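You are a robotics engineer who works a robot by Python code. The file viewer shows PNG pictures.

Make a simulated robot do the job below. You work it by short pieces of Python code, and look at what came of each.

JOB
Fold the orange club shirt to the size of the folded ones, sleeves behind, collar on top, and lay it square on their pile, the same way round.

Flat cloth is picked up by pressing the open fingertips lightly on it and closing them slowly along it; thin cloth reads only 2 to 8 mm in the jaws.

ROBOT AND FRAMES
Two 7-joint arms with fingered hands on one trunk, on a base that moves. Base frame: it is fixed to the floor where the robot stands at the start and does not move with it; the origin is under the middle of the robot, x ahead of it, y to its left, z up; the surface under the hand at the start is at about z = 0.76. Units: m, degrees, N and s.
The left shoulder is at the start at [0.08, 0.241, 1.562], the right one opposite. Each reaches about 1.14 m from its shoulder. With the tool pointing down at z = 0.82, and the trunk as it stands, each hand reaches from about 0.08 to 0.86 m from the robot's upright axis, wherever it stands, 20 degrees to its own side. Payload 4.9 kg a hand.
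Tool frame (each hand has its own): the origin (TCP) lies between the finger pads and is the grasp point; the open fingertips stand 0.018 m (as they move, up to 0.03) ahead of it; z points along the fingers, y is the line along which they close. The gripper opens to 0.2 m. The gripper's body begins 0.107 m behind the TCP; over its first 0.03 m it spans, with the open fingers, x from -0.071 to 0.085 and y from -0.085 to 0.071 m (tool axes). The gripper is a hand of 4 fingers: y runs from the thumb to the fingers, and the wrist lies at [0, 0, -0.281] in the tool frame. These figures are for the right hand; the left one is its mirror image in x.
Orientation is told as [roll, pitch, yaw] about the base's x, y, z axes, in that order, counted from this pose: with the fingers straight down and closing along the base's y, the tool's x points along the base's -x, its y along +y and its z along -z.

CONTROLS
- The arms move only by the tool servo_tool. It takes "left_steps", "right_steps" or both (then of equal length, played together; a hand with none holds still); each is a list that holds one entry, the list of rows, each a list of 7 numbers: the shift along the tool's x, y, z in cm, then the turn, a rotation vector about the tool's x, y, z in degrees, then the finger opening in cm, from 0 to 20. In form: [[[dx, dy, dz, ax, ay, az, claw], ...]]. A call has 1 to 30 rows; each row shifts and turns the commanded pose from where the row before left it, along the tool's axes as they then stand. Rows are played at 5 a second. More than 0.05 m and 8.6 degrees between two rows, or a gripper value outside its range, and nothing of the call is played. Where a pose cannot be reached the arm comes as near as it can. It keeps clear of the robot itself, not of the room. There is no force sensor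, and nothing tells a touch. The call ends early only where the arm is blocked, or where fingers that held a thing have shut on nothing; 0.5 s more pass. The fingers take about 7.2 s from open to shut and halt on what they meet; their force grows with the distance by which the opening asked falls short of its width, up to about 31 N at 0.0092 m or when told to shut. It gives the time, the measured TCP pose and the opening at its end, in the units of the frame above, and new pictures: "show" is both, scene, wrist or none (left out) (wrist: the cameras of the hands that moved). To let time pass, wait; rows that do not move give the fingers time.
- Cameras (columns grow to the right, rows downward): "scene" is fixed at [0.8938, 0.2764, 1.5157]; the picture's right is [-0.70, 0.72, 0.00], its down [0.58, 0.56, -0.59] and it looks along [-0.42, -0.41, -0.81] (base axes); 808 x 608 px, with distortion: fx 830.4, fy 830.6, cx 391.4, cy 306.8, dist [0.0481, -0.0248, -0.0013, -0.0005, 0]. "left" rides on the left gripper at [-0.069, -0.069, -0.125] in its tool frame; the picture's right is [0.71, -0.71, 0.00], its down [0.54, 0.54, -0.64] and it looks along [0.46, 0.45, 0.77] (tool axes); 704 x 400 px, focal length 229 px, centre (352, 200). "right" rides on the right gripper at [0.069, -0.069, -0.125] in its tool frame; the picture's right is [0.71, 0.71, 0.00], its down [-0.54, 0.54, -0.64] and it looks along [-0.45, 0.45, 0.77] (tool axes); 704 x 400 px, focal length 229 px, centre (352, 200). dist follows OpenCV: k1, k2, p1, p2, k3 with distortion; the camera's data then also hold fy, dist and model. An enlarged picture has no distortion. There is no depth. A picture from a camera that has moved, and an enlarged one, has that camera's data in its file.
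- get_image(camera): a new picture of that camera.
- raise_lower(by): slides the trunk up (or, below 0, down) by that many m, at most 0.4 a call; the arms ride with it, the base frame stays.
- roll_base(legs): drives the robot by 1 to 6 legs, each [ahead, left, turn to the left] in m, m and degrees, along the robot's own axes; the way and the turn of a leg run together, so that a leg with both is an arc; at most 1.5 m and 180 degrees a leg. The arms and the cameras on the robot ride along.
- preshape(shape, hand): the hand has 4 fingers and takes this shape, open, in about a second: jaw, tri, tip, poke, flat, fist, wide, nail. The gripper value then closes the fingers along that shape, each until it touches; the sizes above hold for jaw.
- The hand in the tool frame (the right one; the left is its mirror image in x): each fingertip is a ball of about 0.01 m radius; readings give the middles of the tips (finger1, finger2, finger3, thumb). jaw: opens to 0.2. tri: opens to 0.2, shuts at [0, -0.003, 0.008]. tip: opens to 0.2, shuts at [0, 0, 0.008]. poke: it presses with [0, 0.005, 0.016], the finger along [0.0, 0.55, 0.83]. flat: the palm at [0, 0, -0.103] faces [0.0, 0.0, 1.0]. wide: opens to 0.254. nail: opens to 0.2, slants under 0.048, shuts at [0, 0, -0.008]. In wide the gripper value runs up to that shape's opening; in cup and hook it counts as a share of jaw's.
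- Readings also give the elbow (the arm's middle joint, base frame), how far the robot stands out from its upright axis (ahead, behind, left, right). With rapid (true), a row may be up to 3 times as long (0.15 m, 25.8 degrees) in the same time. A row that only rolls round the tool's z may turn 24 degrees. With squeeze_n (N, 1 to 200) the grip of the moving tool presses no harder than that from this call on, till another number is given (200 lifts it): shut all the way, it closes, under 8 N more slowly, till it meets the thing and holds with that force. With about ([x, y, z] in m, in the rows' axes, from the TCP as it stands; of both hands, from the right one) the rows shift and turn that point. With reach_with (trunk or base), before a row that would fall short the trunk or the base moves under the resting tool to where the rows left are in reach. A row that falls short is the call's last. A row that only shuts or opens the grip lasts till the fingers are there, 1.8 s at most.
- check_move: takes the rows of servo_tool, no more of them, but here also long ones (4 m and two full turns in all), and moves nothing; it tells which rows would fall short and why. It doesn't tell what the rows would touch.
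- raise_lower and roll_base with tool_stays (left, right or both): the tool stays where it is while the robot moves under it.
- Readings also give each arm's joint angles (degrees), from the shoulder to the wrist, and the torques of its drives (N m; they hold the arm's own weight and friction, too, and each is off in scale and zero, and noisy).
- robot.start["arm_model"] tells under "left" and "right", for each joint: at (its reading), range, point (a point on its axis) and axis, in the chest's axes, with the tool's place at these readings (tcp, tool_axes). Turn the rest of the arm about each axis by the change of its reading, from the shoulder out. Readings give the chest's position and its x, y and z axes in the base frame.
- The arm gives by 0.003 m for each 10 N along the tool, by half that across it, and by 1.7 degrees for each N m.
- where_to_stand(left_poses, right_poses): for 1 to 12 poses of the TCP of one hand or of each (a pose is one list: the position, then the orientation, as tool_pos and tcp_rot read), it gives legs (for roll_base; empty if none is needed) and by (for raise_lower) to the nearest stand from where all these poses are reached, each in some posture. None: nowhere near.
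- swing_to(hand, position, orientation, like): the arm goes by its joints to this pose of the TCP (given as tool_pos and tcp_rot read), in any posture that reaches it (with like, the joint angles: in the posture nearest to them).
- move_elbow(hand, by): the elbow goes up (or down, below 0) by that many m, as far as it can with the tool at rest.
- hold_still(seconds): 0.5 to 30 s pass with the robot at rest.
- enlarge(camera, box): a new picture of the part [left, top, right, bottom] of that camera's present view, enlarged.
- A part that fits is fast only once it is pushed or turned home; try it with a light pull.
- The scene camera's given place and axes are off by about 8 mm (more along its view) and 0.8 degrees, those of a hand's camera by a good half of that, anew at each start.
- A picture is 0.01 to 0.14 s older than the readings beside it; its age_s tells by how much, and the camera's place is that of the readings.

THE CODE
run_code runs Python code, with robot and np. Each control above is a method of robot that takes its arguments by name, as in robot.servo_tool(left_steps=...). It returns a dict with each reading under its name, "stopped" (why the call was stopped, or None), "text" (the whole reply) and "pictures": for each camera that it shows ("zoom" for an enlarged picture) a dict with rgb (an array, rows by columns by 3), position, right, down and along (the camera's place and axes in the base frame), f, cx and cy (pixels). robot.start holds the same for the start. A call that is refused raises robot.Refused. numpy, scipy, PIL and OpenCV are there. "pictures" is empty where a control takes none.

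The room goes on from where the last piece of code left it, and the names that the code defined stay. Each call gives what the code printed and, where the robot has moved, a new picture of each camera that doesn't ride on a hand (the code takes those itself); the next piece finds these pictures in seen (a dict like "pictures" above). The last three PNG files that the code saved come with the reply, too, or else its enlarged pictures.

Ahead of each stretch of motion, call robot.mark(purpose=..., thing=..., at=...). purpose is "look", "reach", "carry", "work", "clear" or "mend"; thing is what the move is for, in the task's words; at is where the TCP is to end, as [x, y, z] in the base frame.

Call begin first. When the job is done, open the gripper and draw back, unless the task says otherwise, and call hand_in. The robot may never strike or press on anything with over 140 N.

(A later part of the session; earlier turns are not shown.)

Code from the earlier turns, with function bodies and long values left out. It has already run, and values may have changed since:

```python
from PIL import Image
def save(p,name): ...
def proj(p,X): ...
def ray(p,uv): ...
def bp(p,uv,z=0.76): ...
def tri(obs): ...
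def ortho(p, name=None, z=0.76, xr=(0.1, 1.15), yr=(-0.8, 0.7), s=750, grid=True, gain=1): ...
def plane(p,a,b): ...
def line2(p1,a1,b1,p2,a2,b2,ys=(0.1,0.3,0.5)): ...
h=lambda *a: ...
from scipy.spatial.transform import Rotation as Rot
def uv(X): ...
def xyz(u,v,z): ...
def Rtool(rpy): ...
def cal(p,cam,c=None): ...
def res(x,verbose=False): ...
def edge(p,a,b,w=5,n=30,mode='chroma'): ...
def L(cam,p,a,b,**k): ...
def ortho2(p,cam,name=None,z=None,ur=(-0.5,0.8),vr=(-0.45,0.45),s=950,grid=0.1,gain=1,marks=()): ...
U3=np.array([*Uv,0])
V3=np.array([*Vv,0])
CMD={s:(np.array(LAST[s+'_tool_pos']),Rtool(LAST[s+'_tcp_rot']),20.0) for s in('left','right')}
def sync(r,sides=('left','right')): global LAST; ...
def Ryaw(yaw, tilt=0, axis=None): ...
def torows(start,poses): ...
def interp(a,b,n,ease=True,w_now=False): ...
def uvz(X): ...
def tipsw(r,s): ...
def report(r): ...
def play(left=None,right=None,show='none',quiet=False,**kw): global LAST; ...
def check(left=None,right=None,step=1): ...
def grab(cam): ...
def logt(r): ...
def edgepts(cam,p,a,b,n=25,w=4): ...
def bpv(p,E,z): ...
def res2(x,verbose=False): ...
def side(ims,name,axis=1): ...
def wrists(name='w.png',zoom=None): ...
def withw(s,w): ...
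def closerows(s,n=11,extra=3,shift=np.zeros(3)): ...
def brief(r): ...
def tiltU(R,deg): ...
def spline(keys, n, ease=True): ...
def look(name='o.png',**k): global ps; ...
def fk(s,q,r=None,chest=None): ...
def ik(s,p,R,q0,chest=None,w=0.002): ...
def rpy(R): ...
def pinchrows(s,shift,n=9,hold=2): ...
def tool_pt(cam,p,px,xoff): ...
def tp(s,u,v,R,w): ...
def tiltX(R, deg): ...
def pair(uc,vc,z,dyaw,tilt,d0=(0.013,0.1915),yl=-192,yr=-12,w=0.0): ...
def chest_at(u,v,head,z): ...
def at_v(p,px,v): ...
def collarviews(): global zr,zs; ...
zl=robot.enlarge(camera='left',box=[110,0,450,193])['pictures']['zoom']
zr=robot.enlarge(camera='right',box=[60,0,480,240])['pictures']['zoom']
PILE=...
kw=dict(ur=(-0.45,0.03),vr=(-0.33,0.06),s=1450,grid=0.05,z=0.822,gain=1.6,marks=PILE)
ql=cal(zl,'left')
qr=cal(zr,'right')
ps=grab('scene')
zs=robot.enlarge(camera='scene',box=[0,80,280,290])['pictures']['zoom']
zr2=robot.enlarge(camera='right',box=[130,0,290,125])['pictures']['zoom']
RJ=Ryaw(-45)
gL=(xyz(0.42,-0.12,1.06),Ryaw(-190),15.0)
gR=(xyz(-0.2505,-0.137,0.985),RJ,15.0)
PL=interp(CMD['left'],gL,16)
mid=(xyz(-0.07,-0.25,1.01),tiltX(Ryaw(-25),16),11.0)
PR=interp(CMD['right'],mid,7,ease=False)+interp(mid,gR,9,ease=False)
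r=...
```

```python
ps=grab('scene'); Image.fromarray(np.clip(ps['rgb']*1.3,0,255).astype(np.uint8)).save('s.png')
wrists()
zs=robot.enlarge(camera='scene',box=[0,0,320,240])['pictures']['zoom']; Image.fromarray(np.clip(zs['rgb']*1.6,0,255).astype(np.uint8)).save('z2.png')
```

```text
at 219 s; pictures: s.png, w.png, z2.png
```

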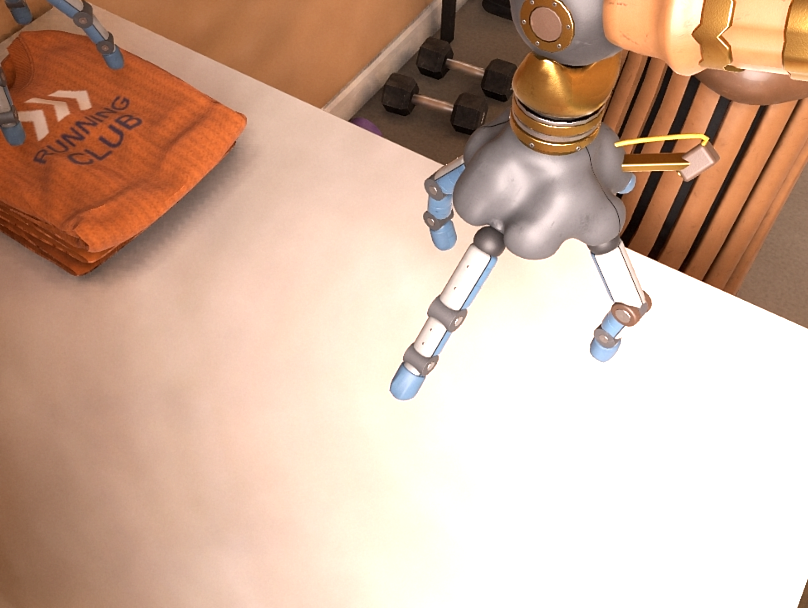

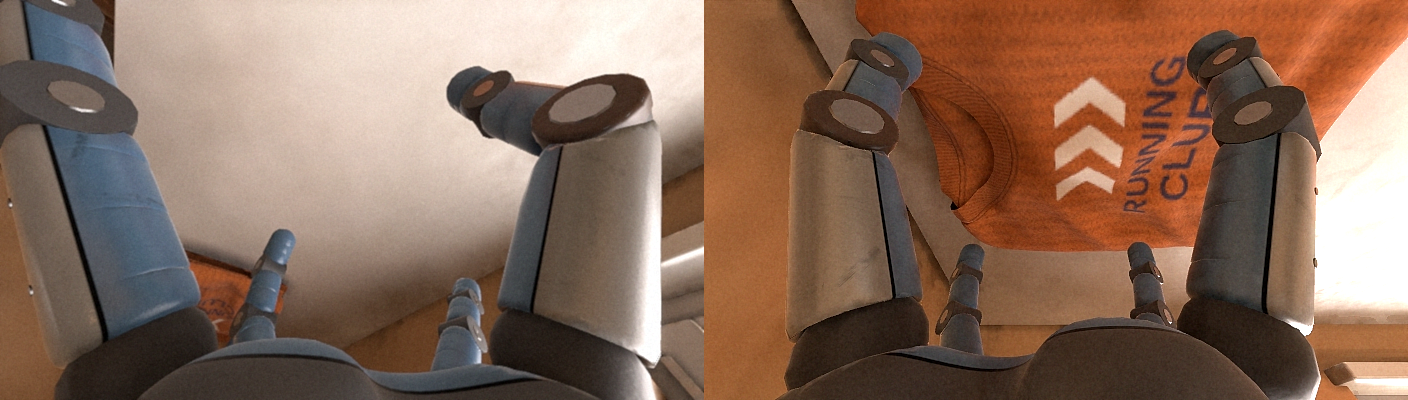

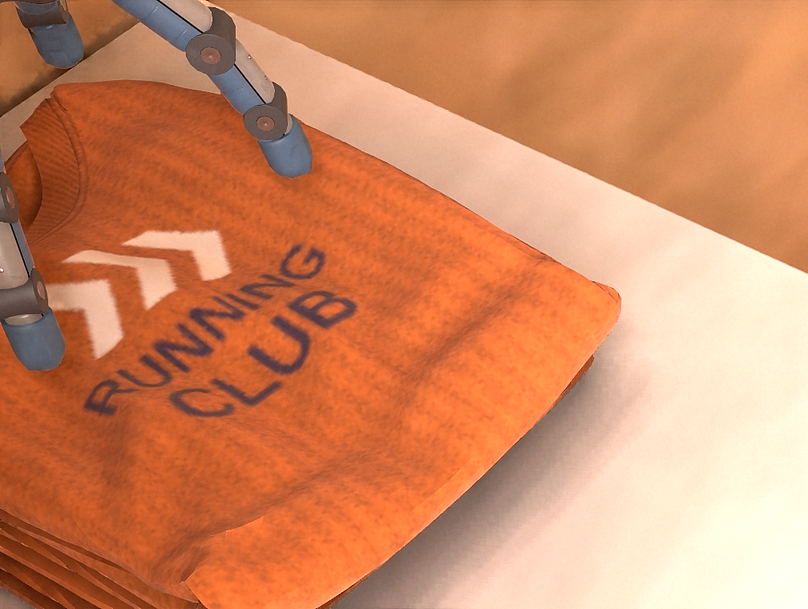

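```python
robot.mark(purpose='mend',thing='orange club shirt: slide it square on the pile',at=list(map(float,xyz(-0.27,-0.138,0.822))))
a=CMD['right']
b=(xyz(-0.2514,-0.138,0.848),RJ,20.0)
c=(xyz(-0.246,-0.138,0.832),RJ,20.0)
P=interp(a,b,3,ease=False)+interp(b,c,3,ease=False)
r=play(None,P)
wrists(); collarviews()
```

```text
t 220.7 stopped None chest z 1.5086
  left uvz [ 0.419  -0.1211  0.9545] err mm [-0.2522  0.2577 -0.5   ] rot err 0.0 open 0.1478 elbow [ 0.8078 -0.1252  1.384 ]
     q [96.2, 77.6, -134.8, 138.9, 46.4, -73.1, -5.8] tau [0.24, 20.38, 8.94, 6.84, -0.2, 0.05, -0.04]
     tips [[-0.1456, 0.0001, -0.0134], [0.0005, 0.0855, 0.0073], [0.1457, 0.0004, -0.0124], [0.0002, -0.0844, 0.0079]]
  right uvz [-0.2459 -0.1374  0.8316] err mm [ 0.1427  0.5629 -0.4   ] rot err 0.1 open 0.1994 elbow [-0.2498 -0.5225  1.278 ]
     q [29.8, 60.1, -102.2, 68.0, 65.1, -68.9, -38.6] tau [2.11, 30.15, 11.27, 4.34, -0.22, 0.01, 0.29]
     tips [[0.1098, 0.0, 0.0092], [-0.0002, 0.1095, 0.0086], [-0.1111, 0.0002, 0.0079], [-0.0007, -0.1103, 0.0082]]
at 221 s; pictures: scene, w.png, z.png, z2.png
```

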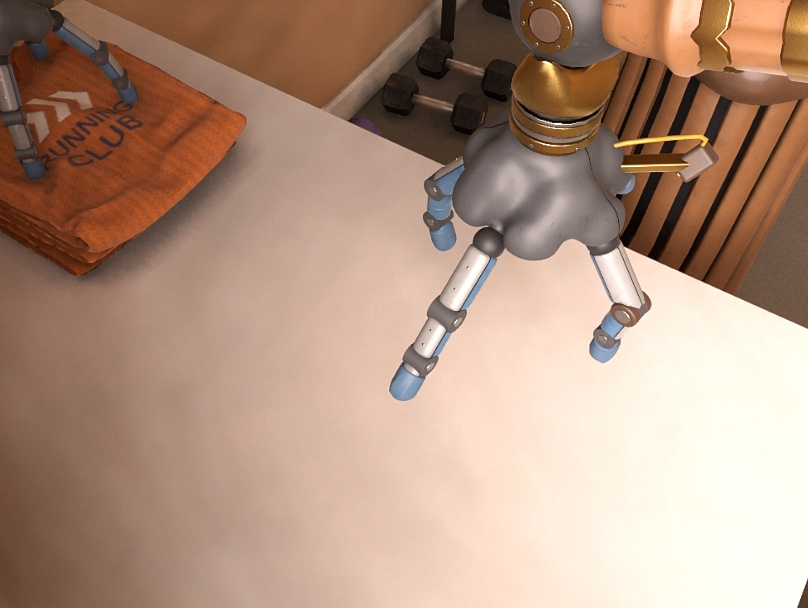

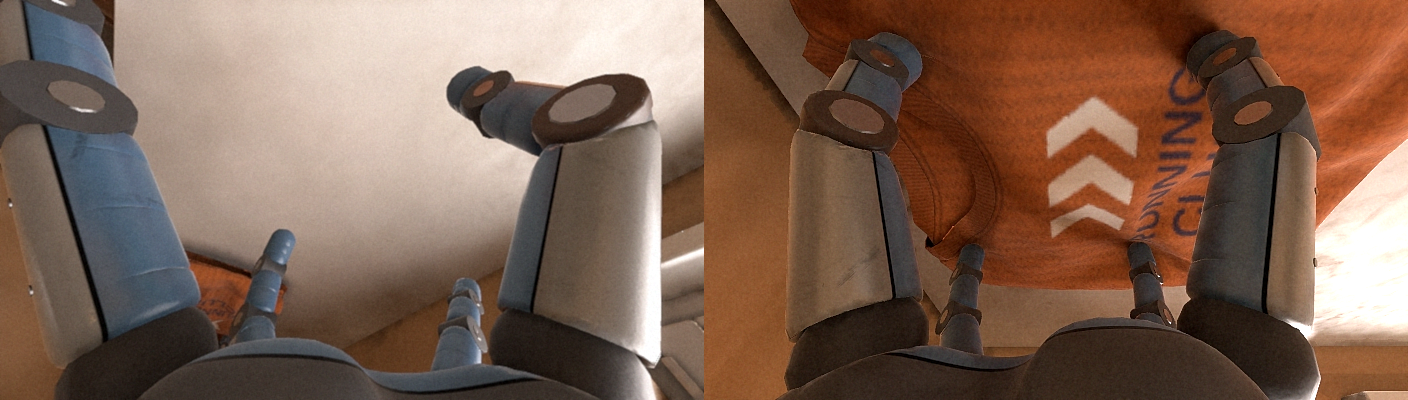

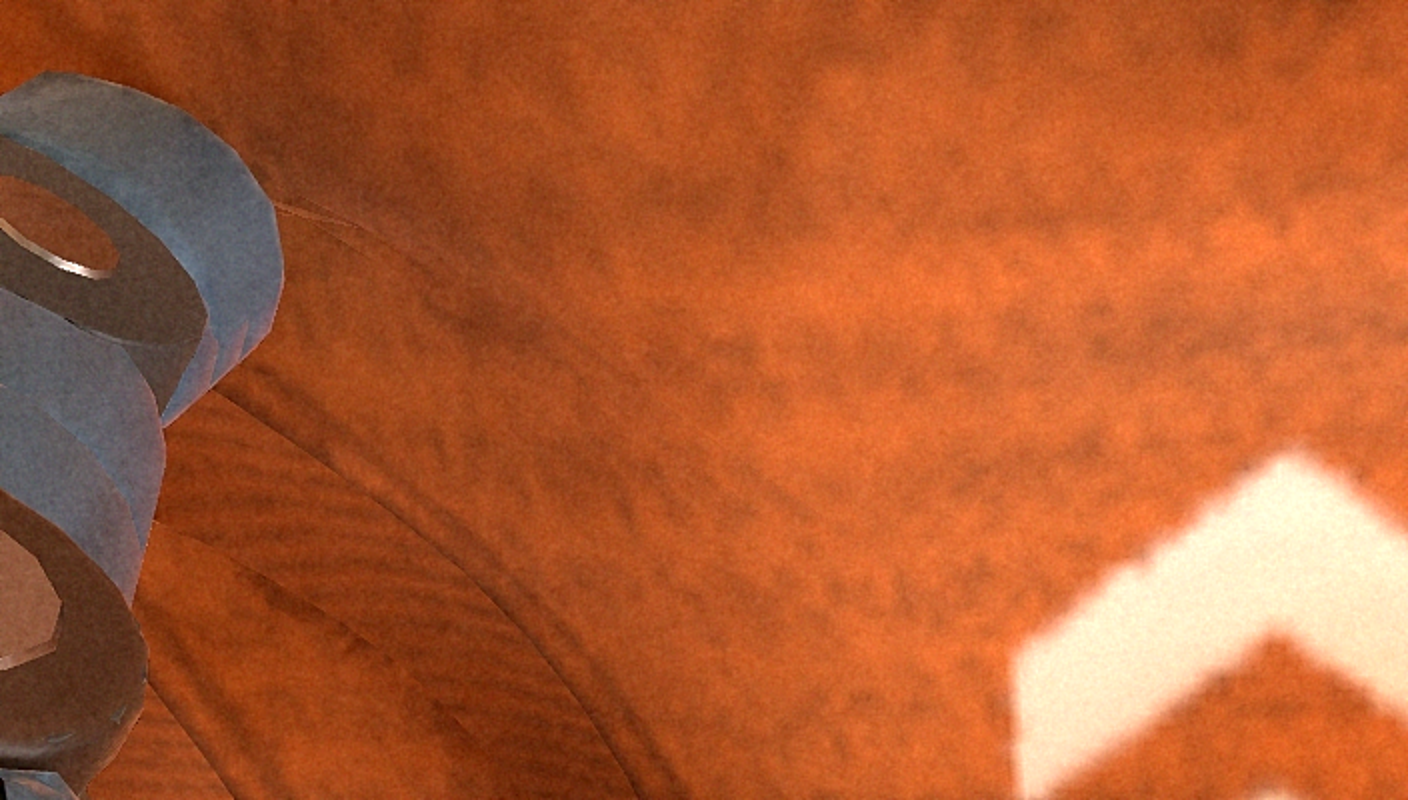

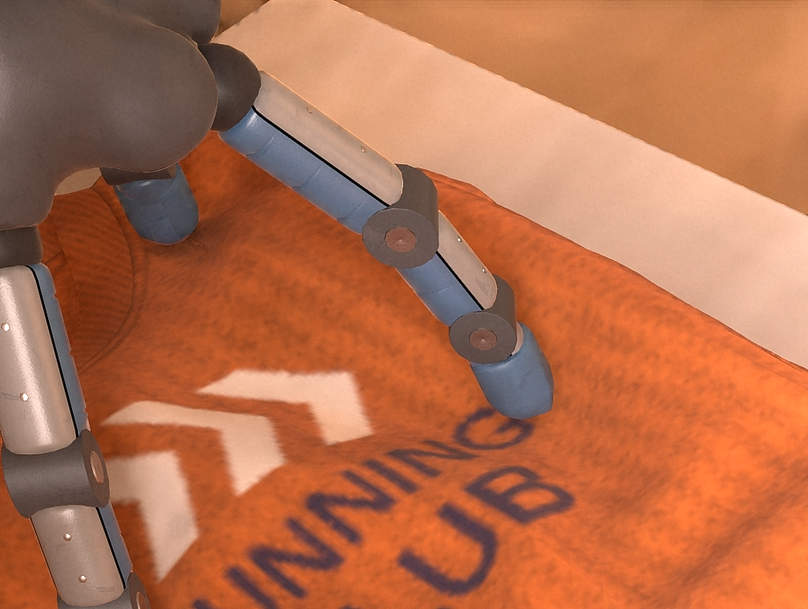

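```python
a=CMD['right']
b=(xyz(-0.242,-0.138,0.8225),RJ,20.0)
r=play(None,interp(a,b,3,ease=False))
wrists(); 
zr=robot.enlarge(camera='right',box=[40,0,400,300])['pictures']['zoom']; Image.fromarray(np.clip(zr['rgb']*1.8,0,255).astype(np.uint8)).save('z.png')
zs=robot.enlarge(camera='scene',box=[0,0,320,300])['pictures']['zoom']; Image.fromarray(np.clip(zs['rgb']*1.6,0,255).astype(np.uint8)).save('z2.png')
```

```text
t 221.9 stopped None chest z 1.5083
  left uvz [ 0.419  -0.1213  0.9545] err mm [-0.2151  0.0611 -0.5   ] rot err 0.0 open 0.1478 elbow [ 0.8078 -0.1252  1.384 ]
     q [96.2, 77.6, -134.8, 138.9, 46.5, -73.1, -5.8] tau [0.17, 20.83, 8.75, 6.91, -0.1, 0.02, -0.04]
     tips [[-0.1456, 0.0001, -0.0134], [0.0005, 0.0855, 0.0073], [0.1457, 0.0004, -0.0124], [0.0002, -0.0844, 0.0079]]
  right uvz [-0.2436 -0.1375  0.824 ] err mm [-1.6027  0.48    1.5   ] rot err 0.5 open 0.1999 elbow [-0.2482 -0.5201  1.277 ]
     q [29.3, 60.1, -103.0, 67.0, 66.0, -67.6, -38.7] tau [0.86, 26.29, 9.59, 3.99, 0.18, 0.09, 0.2]
     tips [[0.1104, -0.0005, 0.0078], [-0.0005, 0.1098, 0.0079], [-0.1111, 0.0002, 0.0079], [-0.0007, -0.1103, 0.0082]]
at 222 s; pictures: scene, w.png, z.png, z2.png
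```

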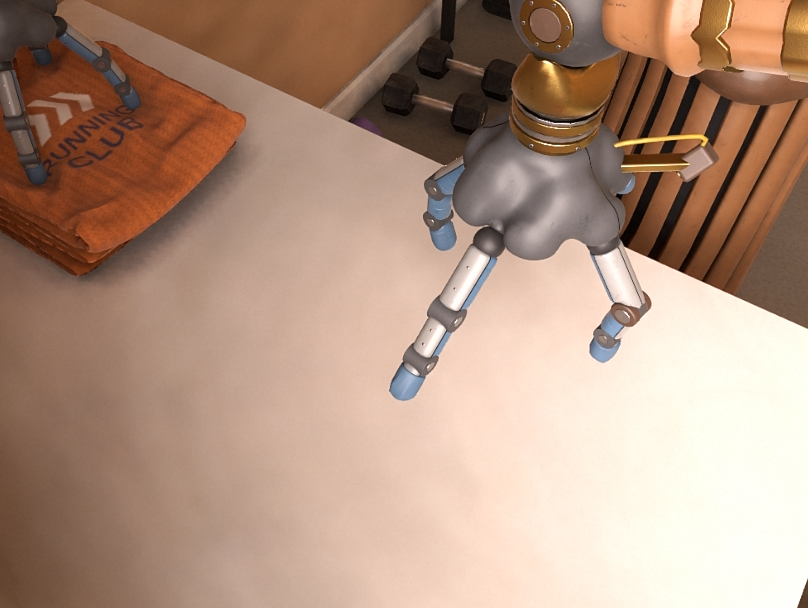

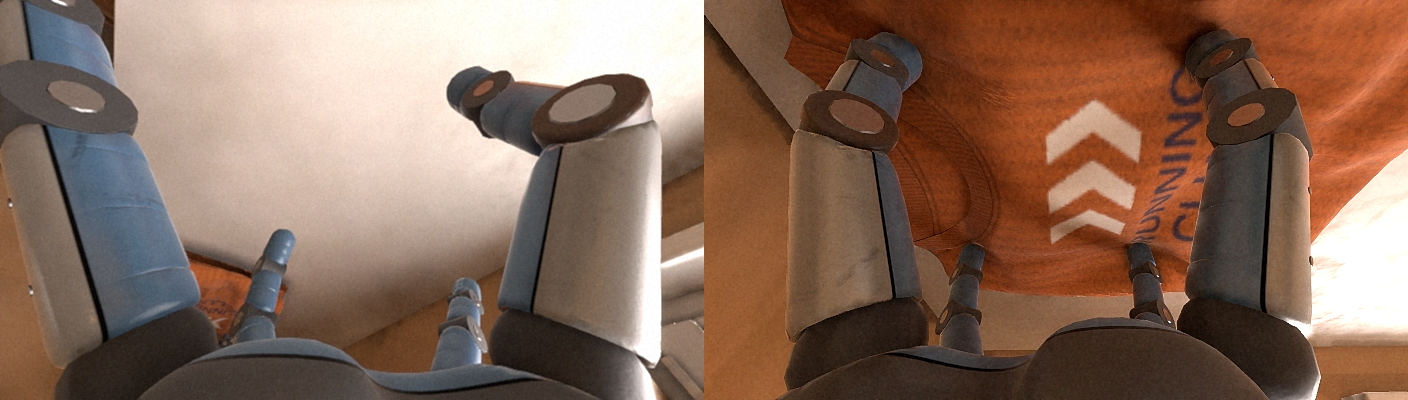

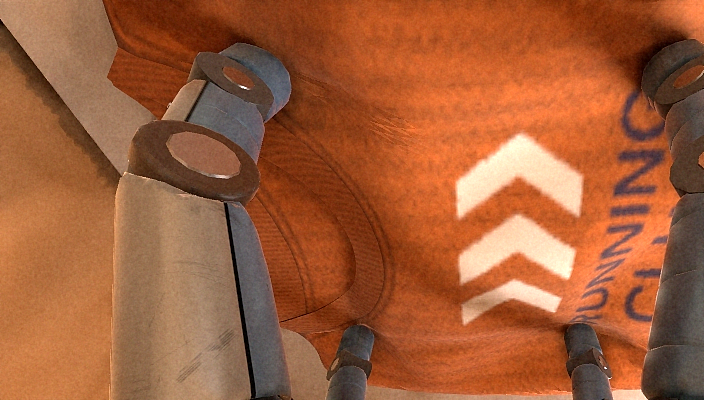

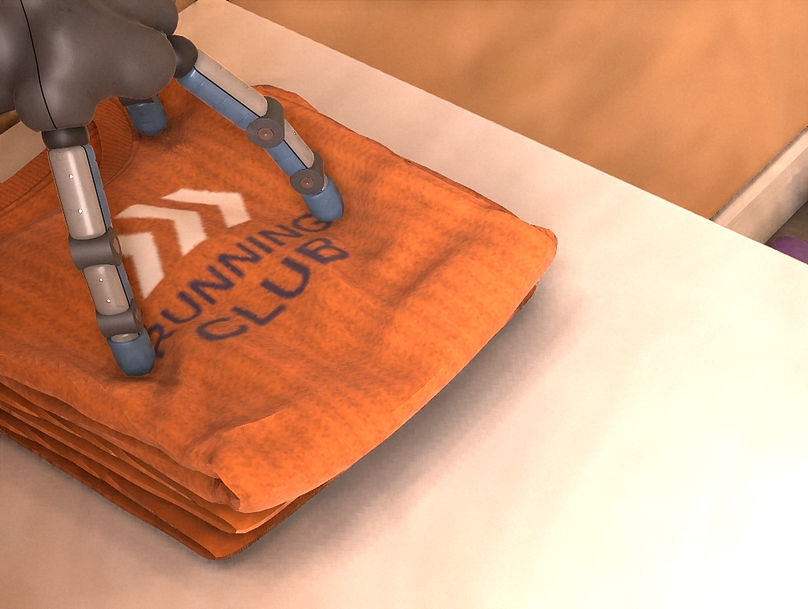

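```python
print(PILE)
for z in (0.805,0.815,0.825,0.835):
    print(z, uvz(bp(cal(zr,'right'),(108,76),z)) if True else None)
im1=ortho2(Wr,'right',None,z=0.82,ur=(-0.45,0.05),vr=(-0.35,0.08),s=1400,grid=0.05,gain=1.6,marks=PILE)
im2=ortho2(zs,'scene',None,z=0.82,ur=(-0.45,0.05),vr=(-0.35,0.08),s=1400,grid=0.05,gain=1.5,marks=PILE)
side([im1,im2],'o.png')
```

```text
[(-0.04, -0.275), (-0.034, -0.14), (-0.04, -0.008), (-0.355, 0.002), (-0.362, -0.05), (-0.381, -0.068), (-0.368, -0.135), (-0.385, -0.21), (-0.368, -0.23), (-0.362, -0.274)]
0.805 [-0.387  -0.2174  0.805 ]
0.815 [-0.377  -0.2188  0.815 ]
0.825 [-0.3671 -0.2202  0.825 ]
0.835 [-0.3571 -0.2215  0.835 ]
at 222 s; pictures: o.png
```

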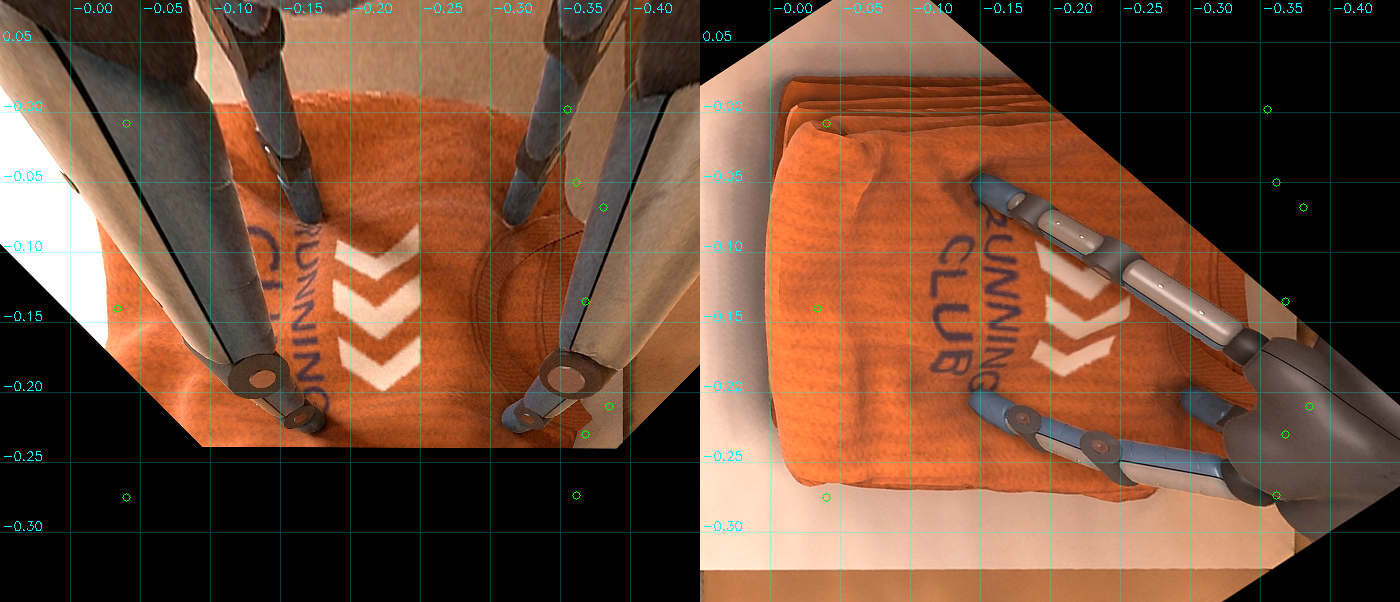

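```python
zs0=zs
a=CMD['right']
b=(xyz(-0.254,-0.138,0.824),RJ,20.0)
r=play(None,interp(a,b,4,ease=False))
wrists(); 
zs=robot.enlarge(camera='scene',box=[0,0,320,300])['pictures']['zoom']; 
side([np.clip(zs0['rgb']*1.6,0,255).astype(np.uint8),np.clip(zs['rgb']*1.6,0,255).astype(np.uint8)],'z2.png')
```

```text
t 223.3 stopped None chest z 1.5082
  left uvz [ 0.4192 -0.1212  0.9545] err mm [-0.0371  0.1965 -0.5   ] rot err 0.0 open 0.1478 elbow [ 0.8078 -0.1252  1.384 ]
     q [96.2, 77.6, -134.8, 138.9, 46.5, -73.1, -5.8] tau [0.39, 20.89, 8.36, 7.76, -0.18, -0.01, 0.02]
     tips [[-0.1456, 0.0001, -0.0134], [0.0005, 0.0855, 0.0073], [0.1457, 0.0004, -0.0124], [0.0002, -0.0844, 0.0079]]
  right uvz [-0.2525 -0.1372  0.8244] err mm [1.4772 0.8299 0.4   ] rot err 0.5 open 0.1999 elbow [-0.2492 -0.5203  1.278 ]
     q [29.3, 60.1, -102.5, 65.9, 66.5, -67.5, -40.3] tau [3.2, 30.9, 10.53, 2.74, -1.02, -0.09, 0.28]
     tips [[0.1105, 0.0011, 0.008], [0.0011, 0.1108, 0.0074], [-0.1111, 0.0002, 0.0079], [-0.0007, -0.1103, 0.0082]]
at 224 s; pictures: scene, w.png, z2.png
```

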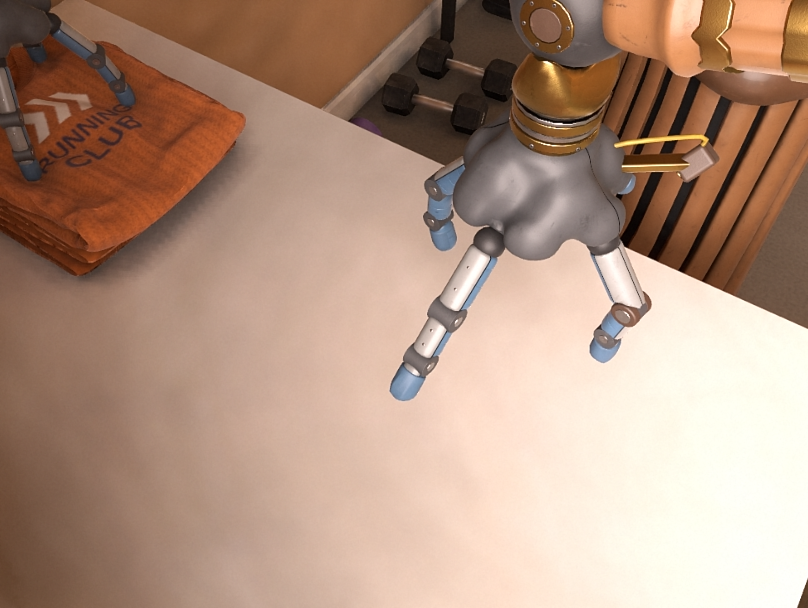

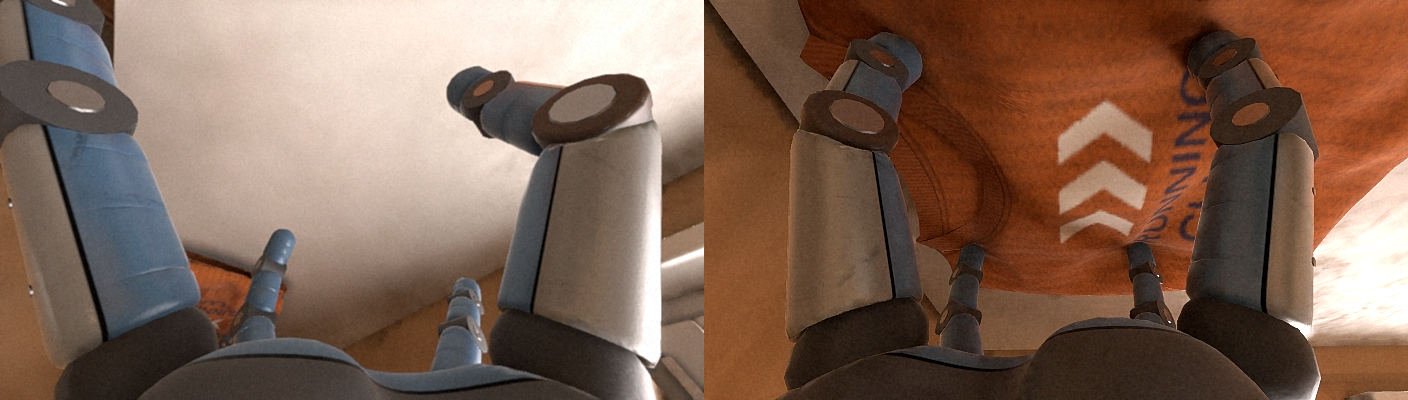

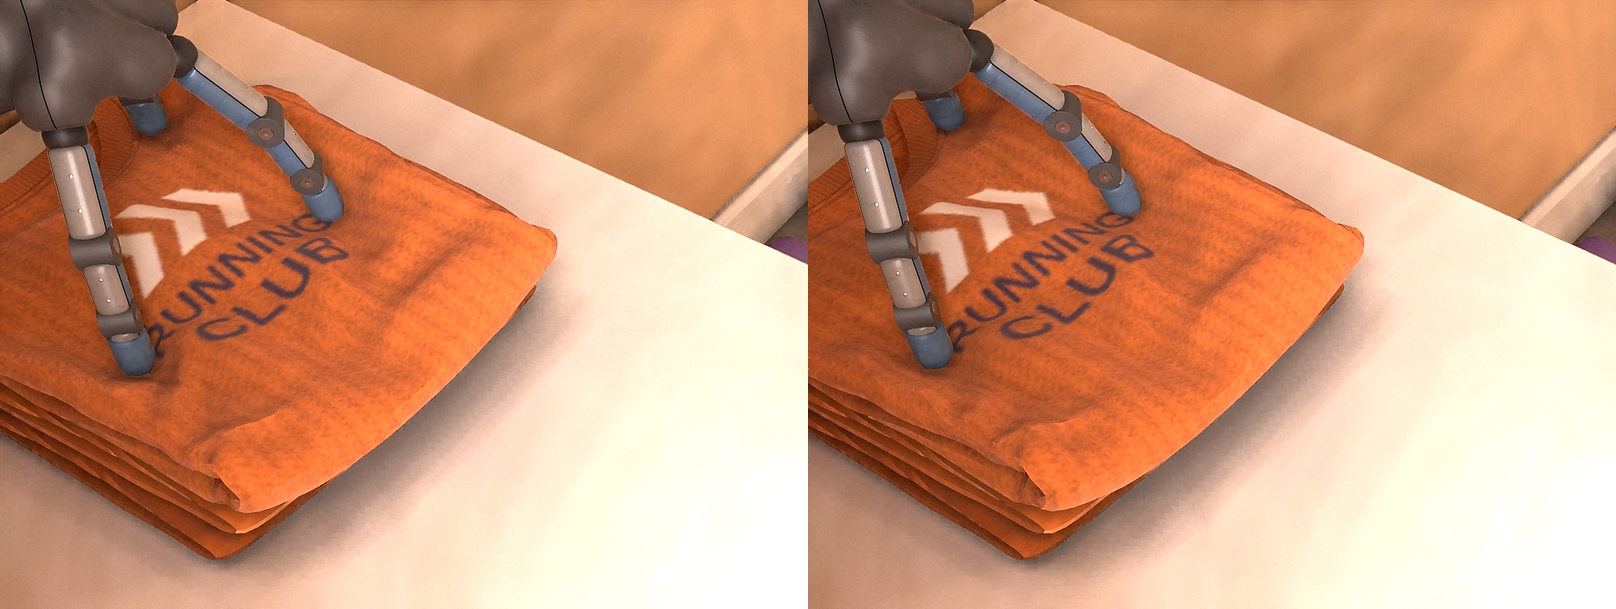

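```python
a=CMD['right']
b=(xyz(-0.267,-0.138,0.8235),RJ,20.0)
r=play(None,interp(a,b,4,ease=False))
wrists(); 
zs=robot.enlarge(camera='scene',box=[0,0,320,300])['pictures']['zoom']; 
side([np.clip(zs0['rgb']*1.6,0,255).astype(np.uint8),np.clip(zs['rgb']*1.6,0,255).astype(np.uint8)],'z2.png')
```

```text
t 224.8 stopped None chest z 1.5082
  left uvz [ 0.4191 -0.1212  0.9544] err mm [-0.1354  0.178  -0.6   ] rot err 0.0 open 0.1478 elbow [ 0.8078 -0.1252  1.384 ]
     q [96.2, 77.6, -134.8, 138.9, 46.5, -73.1, -5.8] tau [0.52, 20.69, 9.08, 7.29, -0.22, 0.02, -0.03]
     tips [[-0.1456, 0.0001, -0.0134], [0.0005, 0.0855, 0.0073], [0.1457, 0.0004, -0.0124], [0.0002, -0.0844, 0.0079]]
  right uvz [-0.2651 -0.1377  0.8241] err mm [1.8604 0.2778 0.6   ] rot err 0.7 open 0.1997 elbow [-0.2494 -0.5193  1.278 ]
     q [29.3, 60.2, -101.9, 64.2, 67.1, -67.4, -42.2] tau [4.06, 31.58, 10.35, 2.11, -1.17, -0.08, 0.34]
     tips [[0.1097, 0.0, 0.0085], [-0.0001, 0.1102, 0.0075], [-0.1111, 0.0002, 0.0079], [-0.0007, -0.1103, 0.0082]]
at 225 s; pictures: scene, w.png, z2.png
```

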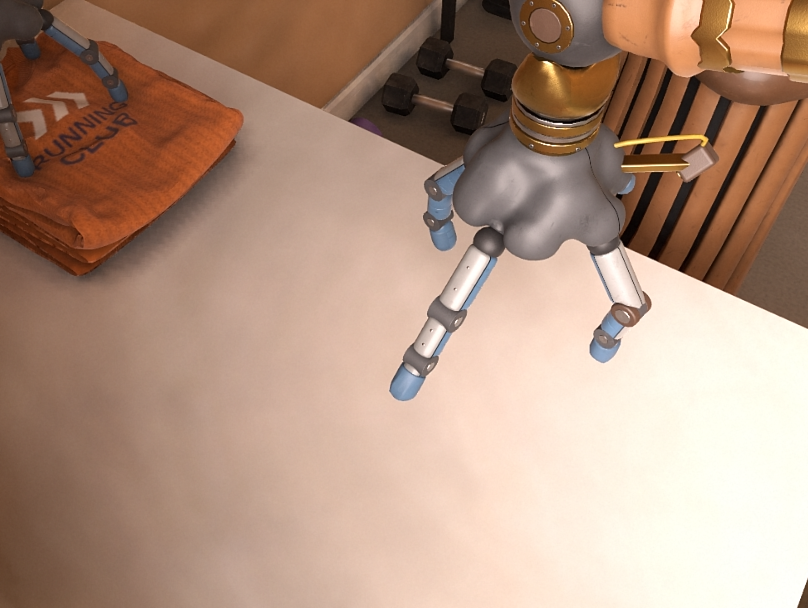

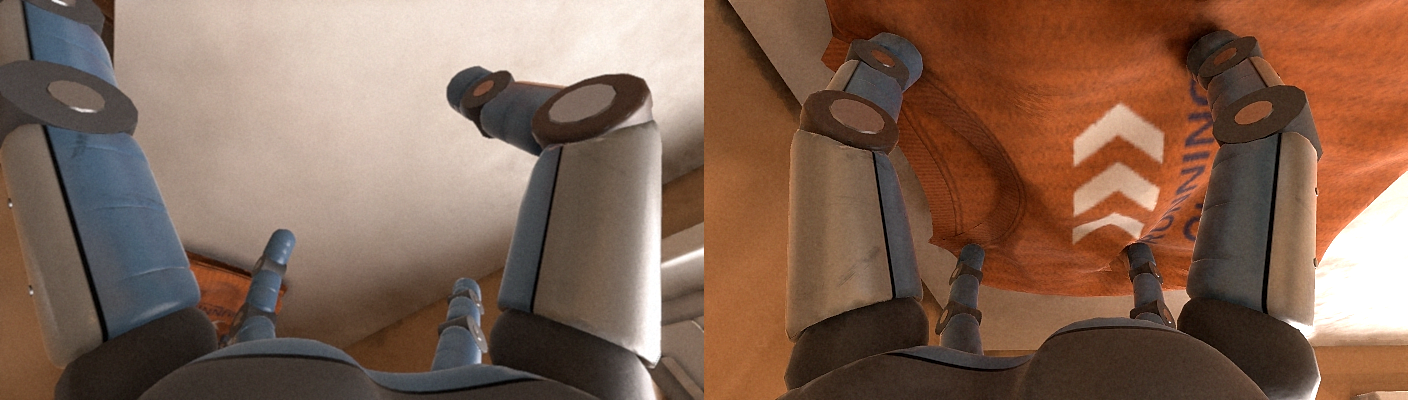

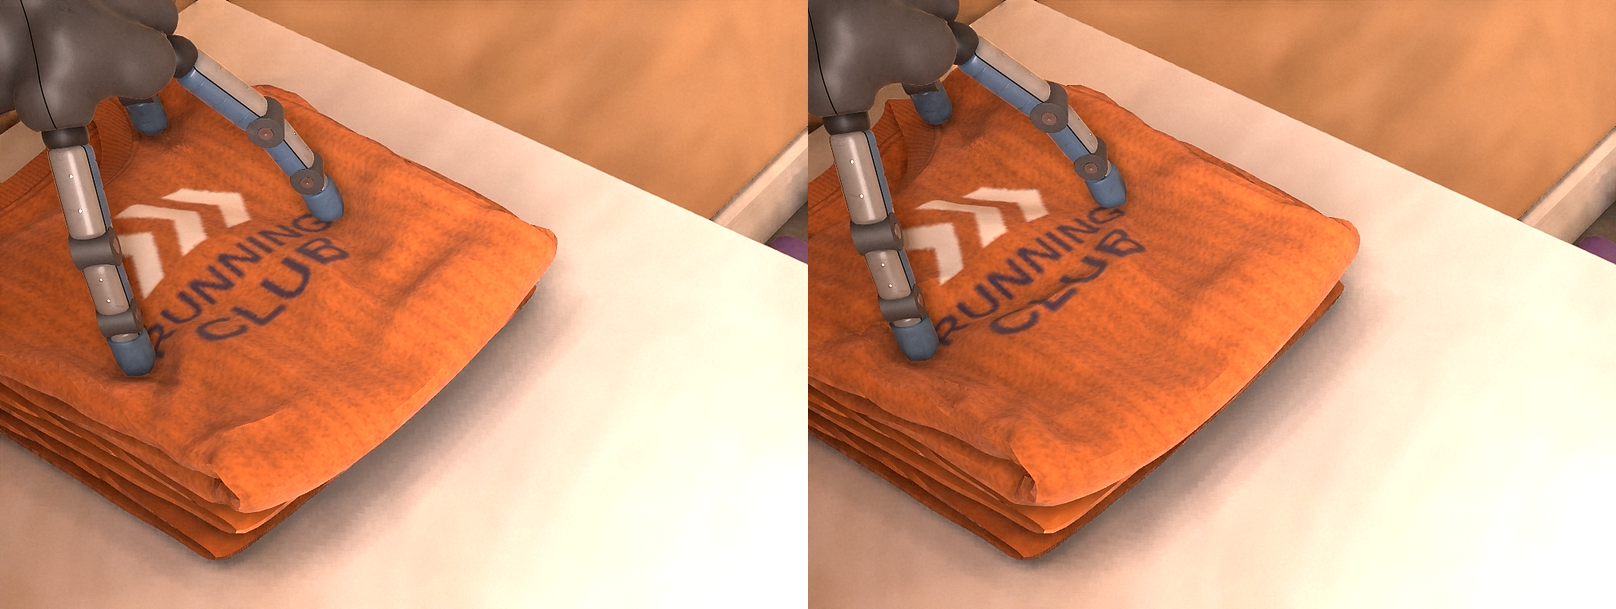

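```python
a=CMD['right']
Rt=Rot.from_rotvec(np.array(V3)*np.radians(6)).as_matrix()
piv=xyz(-0.345,-0.138,0.8155)
b=(piv+Rt@(a[0]-piv)+np.array([0,0,-0.005]),Rt@RJ,20.0)
T=np.array([[0.11,0,0.008],[0,0.11,0.008],[-0.11,0,0.008],[0,-0.11,0.008]])
print([uvz(b[0]+b[1]@t) for t in T])
P=interp(a,b,4,ease=False)
c=check(None,P); print(c['text'][:200])
if 'every row' in c['text']:
    r=play(None,P)
    print([uvz(t) for t in tipsw(r,'right')])
wrists(); 
zs=robot.enlarge(camera='scene',box=[0,0,320,300])['pictures']['zoom']; 
side([np.clip(zs0['rgb']*1.6,0,255).astype(np.uint8),np.clip(zs['rgb']*1.6,0,255).astype(np.uint8)],'z2.png')
```

```text
[array([-0.1901, -0.2158,  0.8268]), array([-0.1901, -0.0602,  0.8268]), array([-0.3448, -0.0602,  0.8105]), array([-0.3448, -0.2158,  0.8105])]
every row is in reach
right fingertips at the last pose, as now bent (base frame): [[0.541, -0.545, 0.826], [0.694, -0.516, 0.826], [0.724, -0.668, 0.81], [0.57, -0.697, 0.81]]
every row is in reach
right fingertips at the last pose, as now bent (base frame): [[0.541, -0.545, 0.826], [0.694, -0.516, 0.826], [0.724, -0.668, 0.81], [0.57, -0.697, 0.81]]
t 226.3 stopped None chest z 1.5082
  left uvz [ 0.4192 -0.1212  0.9544] err mm [-0.0371  0.1965 -0.6   ] rot err 0.0 open 0.1478 elbow [ 0.8078 -0.1252  1.384 ]
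     q [96.2, 77.6, -134.8, 138.9, 46.5, -73.1, -5.8] tau [0.15, 20.25, 8.94, 7.15, -0.17, -0.05, -0.02]
     tips [[-0.1456, 0.0001, -0.0134], [0.0005, 0.0855, 0.0073], [0.1457, 0.0004, -0.0124], [0.0002, -0.0844, 0.0079]]
  right uvz [-0.2689 -0.1377  0.8267] err mm [-0.6417  0.2787  0.0906] rot err 0.5 open 0.1997 elbow [-0.2459 -0.5166  1.276 ]
     q [28.7, 59.6, -98.8, 59.7, 72.4, -68.6, -48.8] tau [2.96, 30.86, 9.59, 3.52, -0.25, 0.28, 0.16]
     tips [[0.1092, 0.0006, 0.0088], [-0.0002, 0.1084, 0.008], [-0.1096, 0.0009, 0.0086], [-0.0007, -0.1103, 0.0082]]
[array([-0.1906, -0.2143,  0.826 ]), array([-0.1921, -0.0608,  0.8259]), array([-0.3447, -0.0598,  0.8102]), array([-0.346 , -0.2155,  0.8112])]
at 226 s; pictures: scene, w.png, z2.png
```

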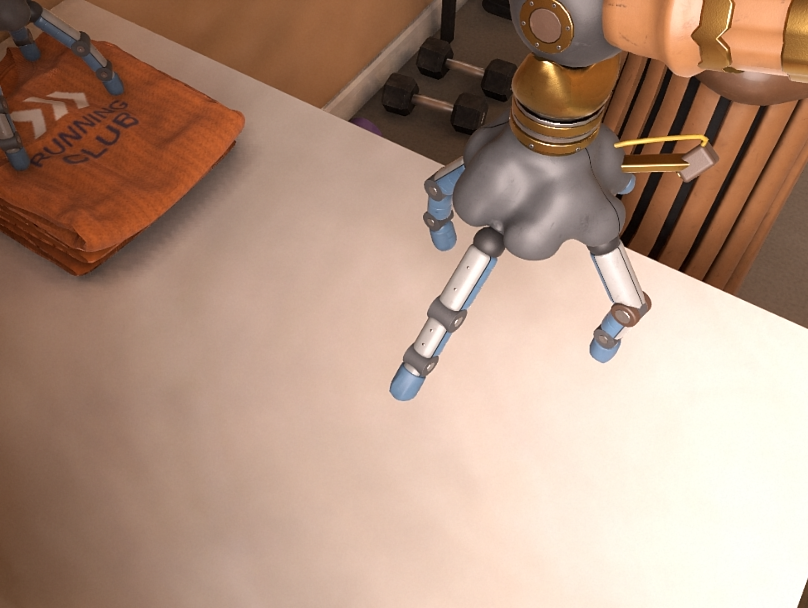

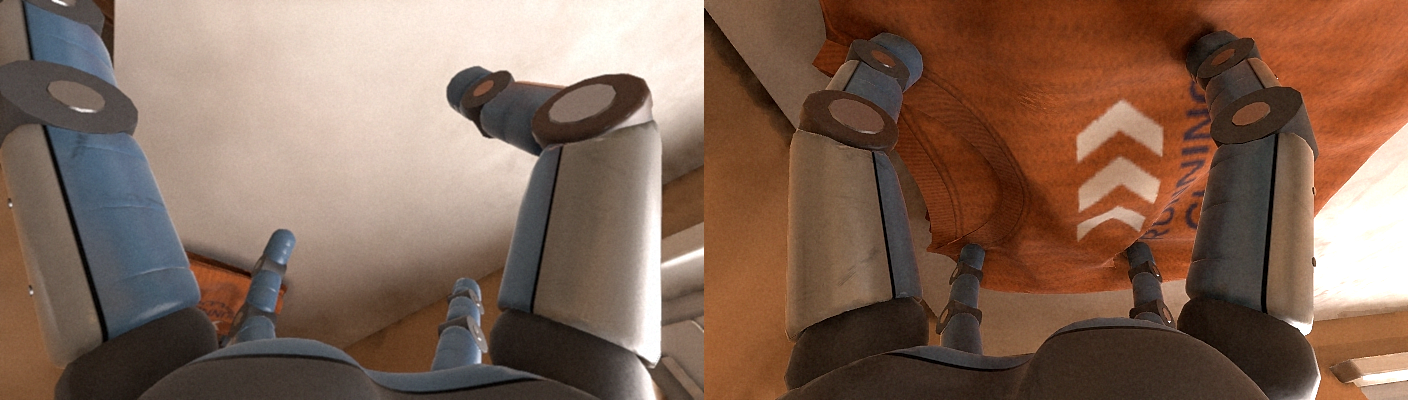

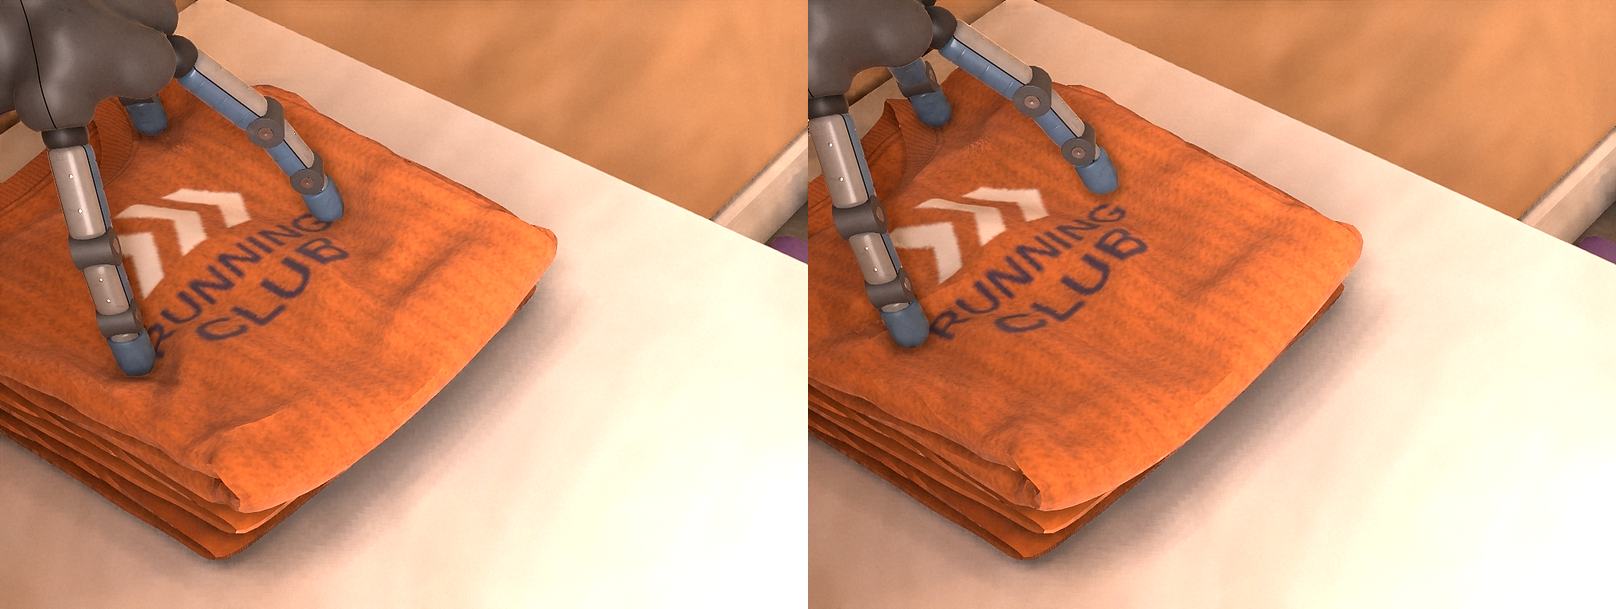

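```python
im1=ortho2(Wr,'right',None,z=0.81,ur=(-0.45,0.05),vr=(-0.35,0.08),s=1400,grid=0.05,gain=1.8,marks=PILE)
im2=ortho2(zs,'scene',None,z=0.82,ur=(-0.45,0.05),vr=(-0.35,0.08),s=1400,grid=0.05,gain=1.5,marks=PILE)
side([im1,im2],'o.png')
zr=robot.enlarge(camera='right',box=[180,180,340,300])['pictures']['zoom']; Image.fromarray(np.clip(zr['rgb']*2.0,0,255).astype(np.uint8)).resize((1408,800)).save('z.png')
zq=robot.enlarge(camera='scene',box=[0,0,134,100])['pictures']['zoom']; Image.fromarray(np.clip(zq['rgb']*1.8,0,255).astype(np.uint8)).save('z2.png')
```

```text
at 226 s; pictures: o.png, z.png, z2.png
```

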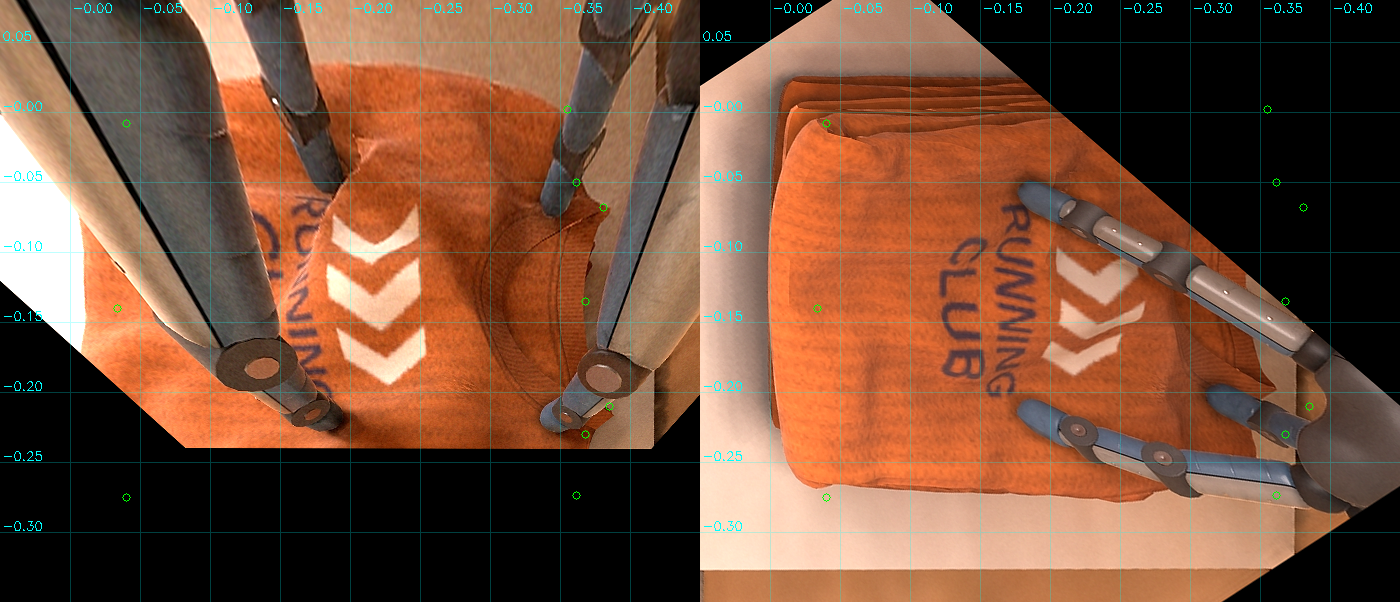

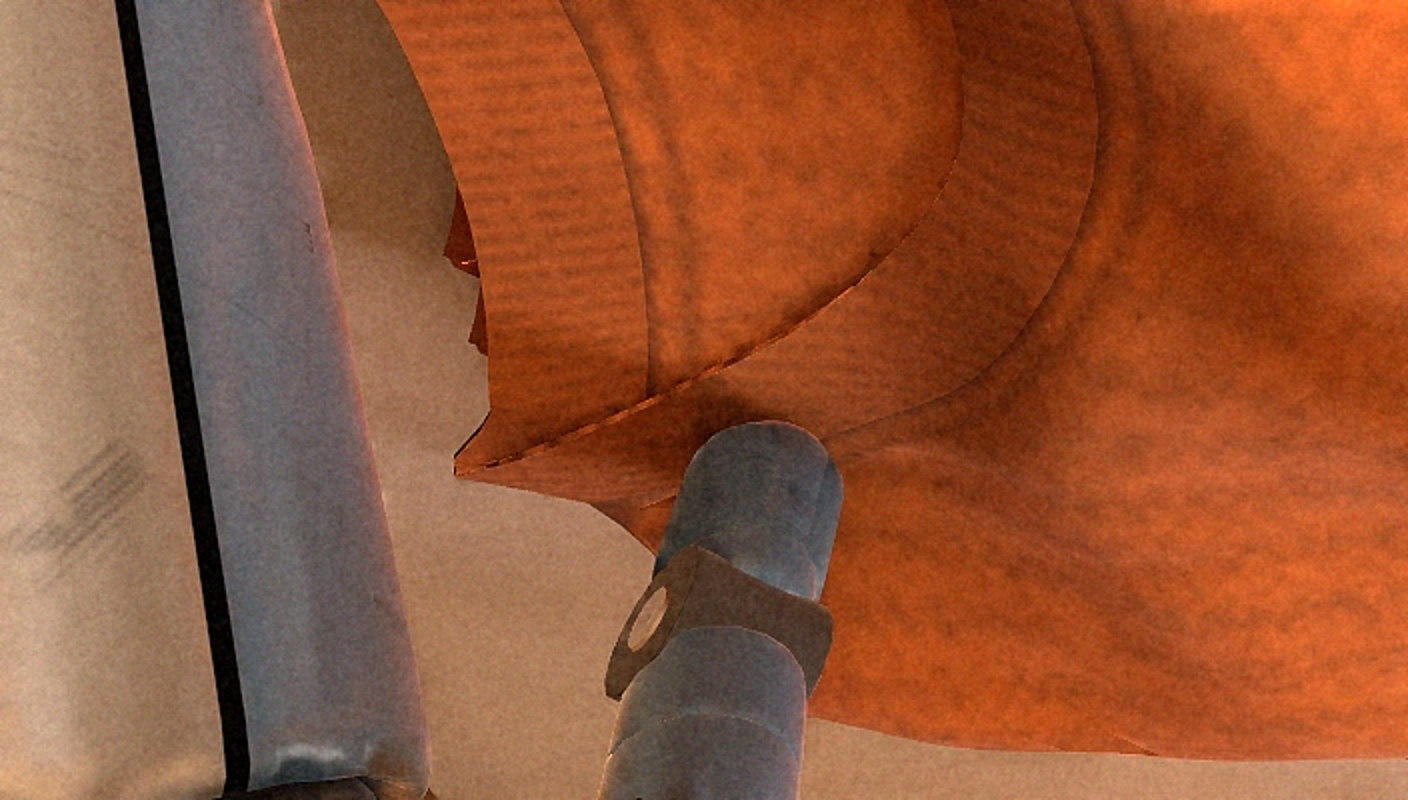

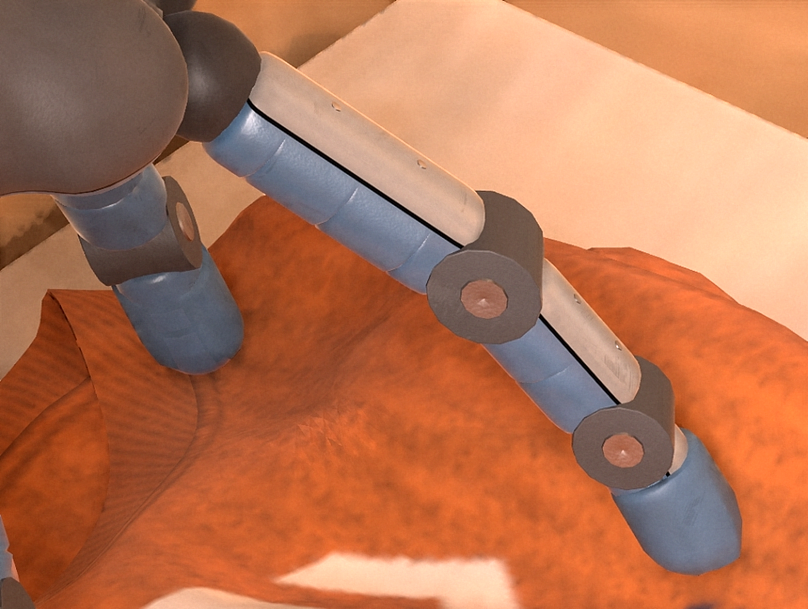

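```python
a=CMD['right']
Rt=Rot.from_rotvec(np.array(V3)*np.radians(6)).as_matrix()
piv=xyz(-0.3448,-0.138,0.8105)
b=(piv+Rt@(a[0]-piv)+np.array([0,0,-0.0025]),Rt@a[1],20.0)
c_=(b[0]-0.008*np.array(U3),b[1],20.0)
print([uvz(c_[0]+c_[1]@t) for t in T])
P=interp(a,b,3,ease=False)+interp(b,c_,3,ease=False)
c=check(None,P); print(c['text'][:60])
# clearance of hand and forearm to the wall at u=-0.47
print('wrist',uvz(c_[0]+c_[1]@np.array([0,0,-0.281])),'cam',uvz(c_[0]+c_[1]@np.array([0.069,-0.069,-0.125])))
print('knuckles',[uvz(c_[0]+c_[1]@np.array(t)) for t in ([-0.12,0,-0.06],[0,-0.12,-0.06],[-0.071,-0.085,-0.137])])
```

```text
[array([-0.2006, -0.2158,  0.8404]), array([-0.2006, -0.0602,  0.8404]), array([-0.3528, -0.0602,  0.808 ]), array([-0.3528, -0.2158,  0.808 ])]
every row is in reach
right fingertips at the last pose, as now bent (base frame): [[0.543, -0.555, 0.84], [0.696, -0.527, 0.84], [0.724, -0.676, 0.808], [0.572, -0.704, 0.807]]
every row is in reach
right fingertips at the last pose, as 
wrist [-0.3368 -0.138   1.1069] cam [-0.3044 -0.2356  0.9543]
knuckles [array([-0.3738, -0.0531,  0.8731]), array([-0.3738, -0.2229,  0.8731]), array([-0.4147, -0.1479,  0.9431])]
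at 226 s; pictures: scene
```

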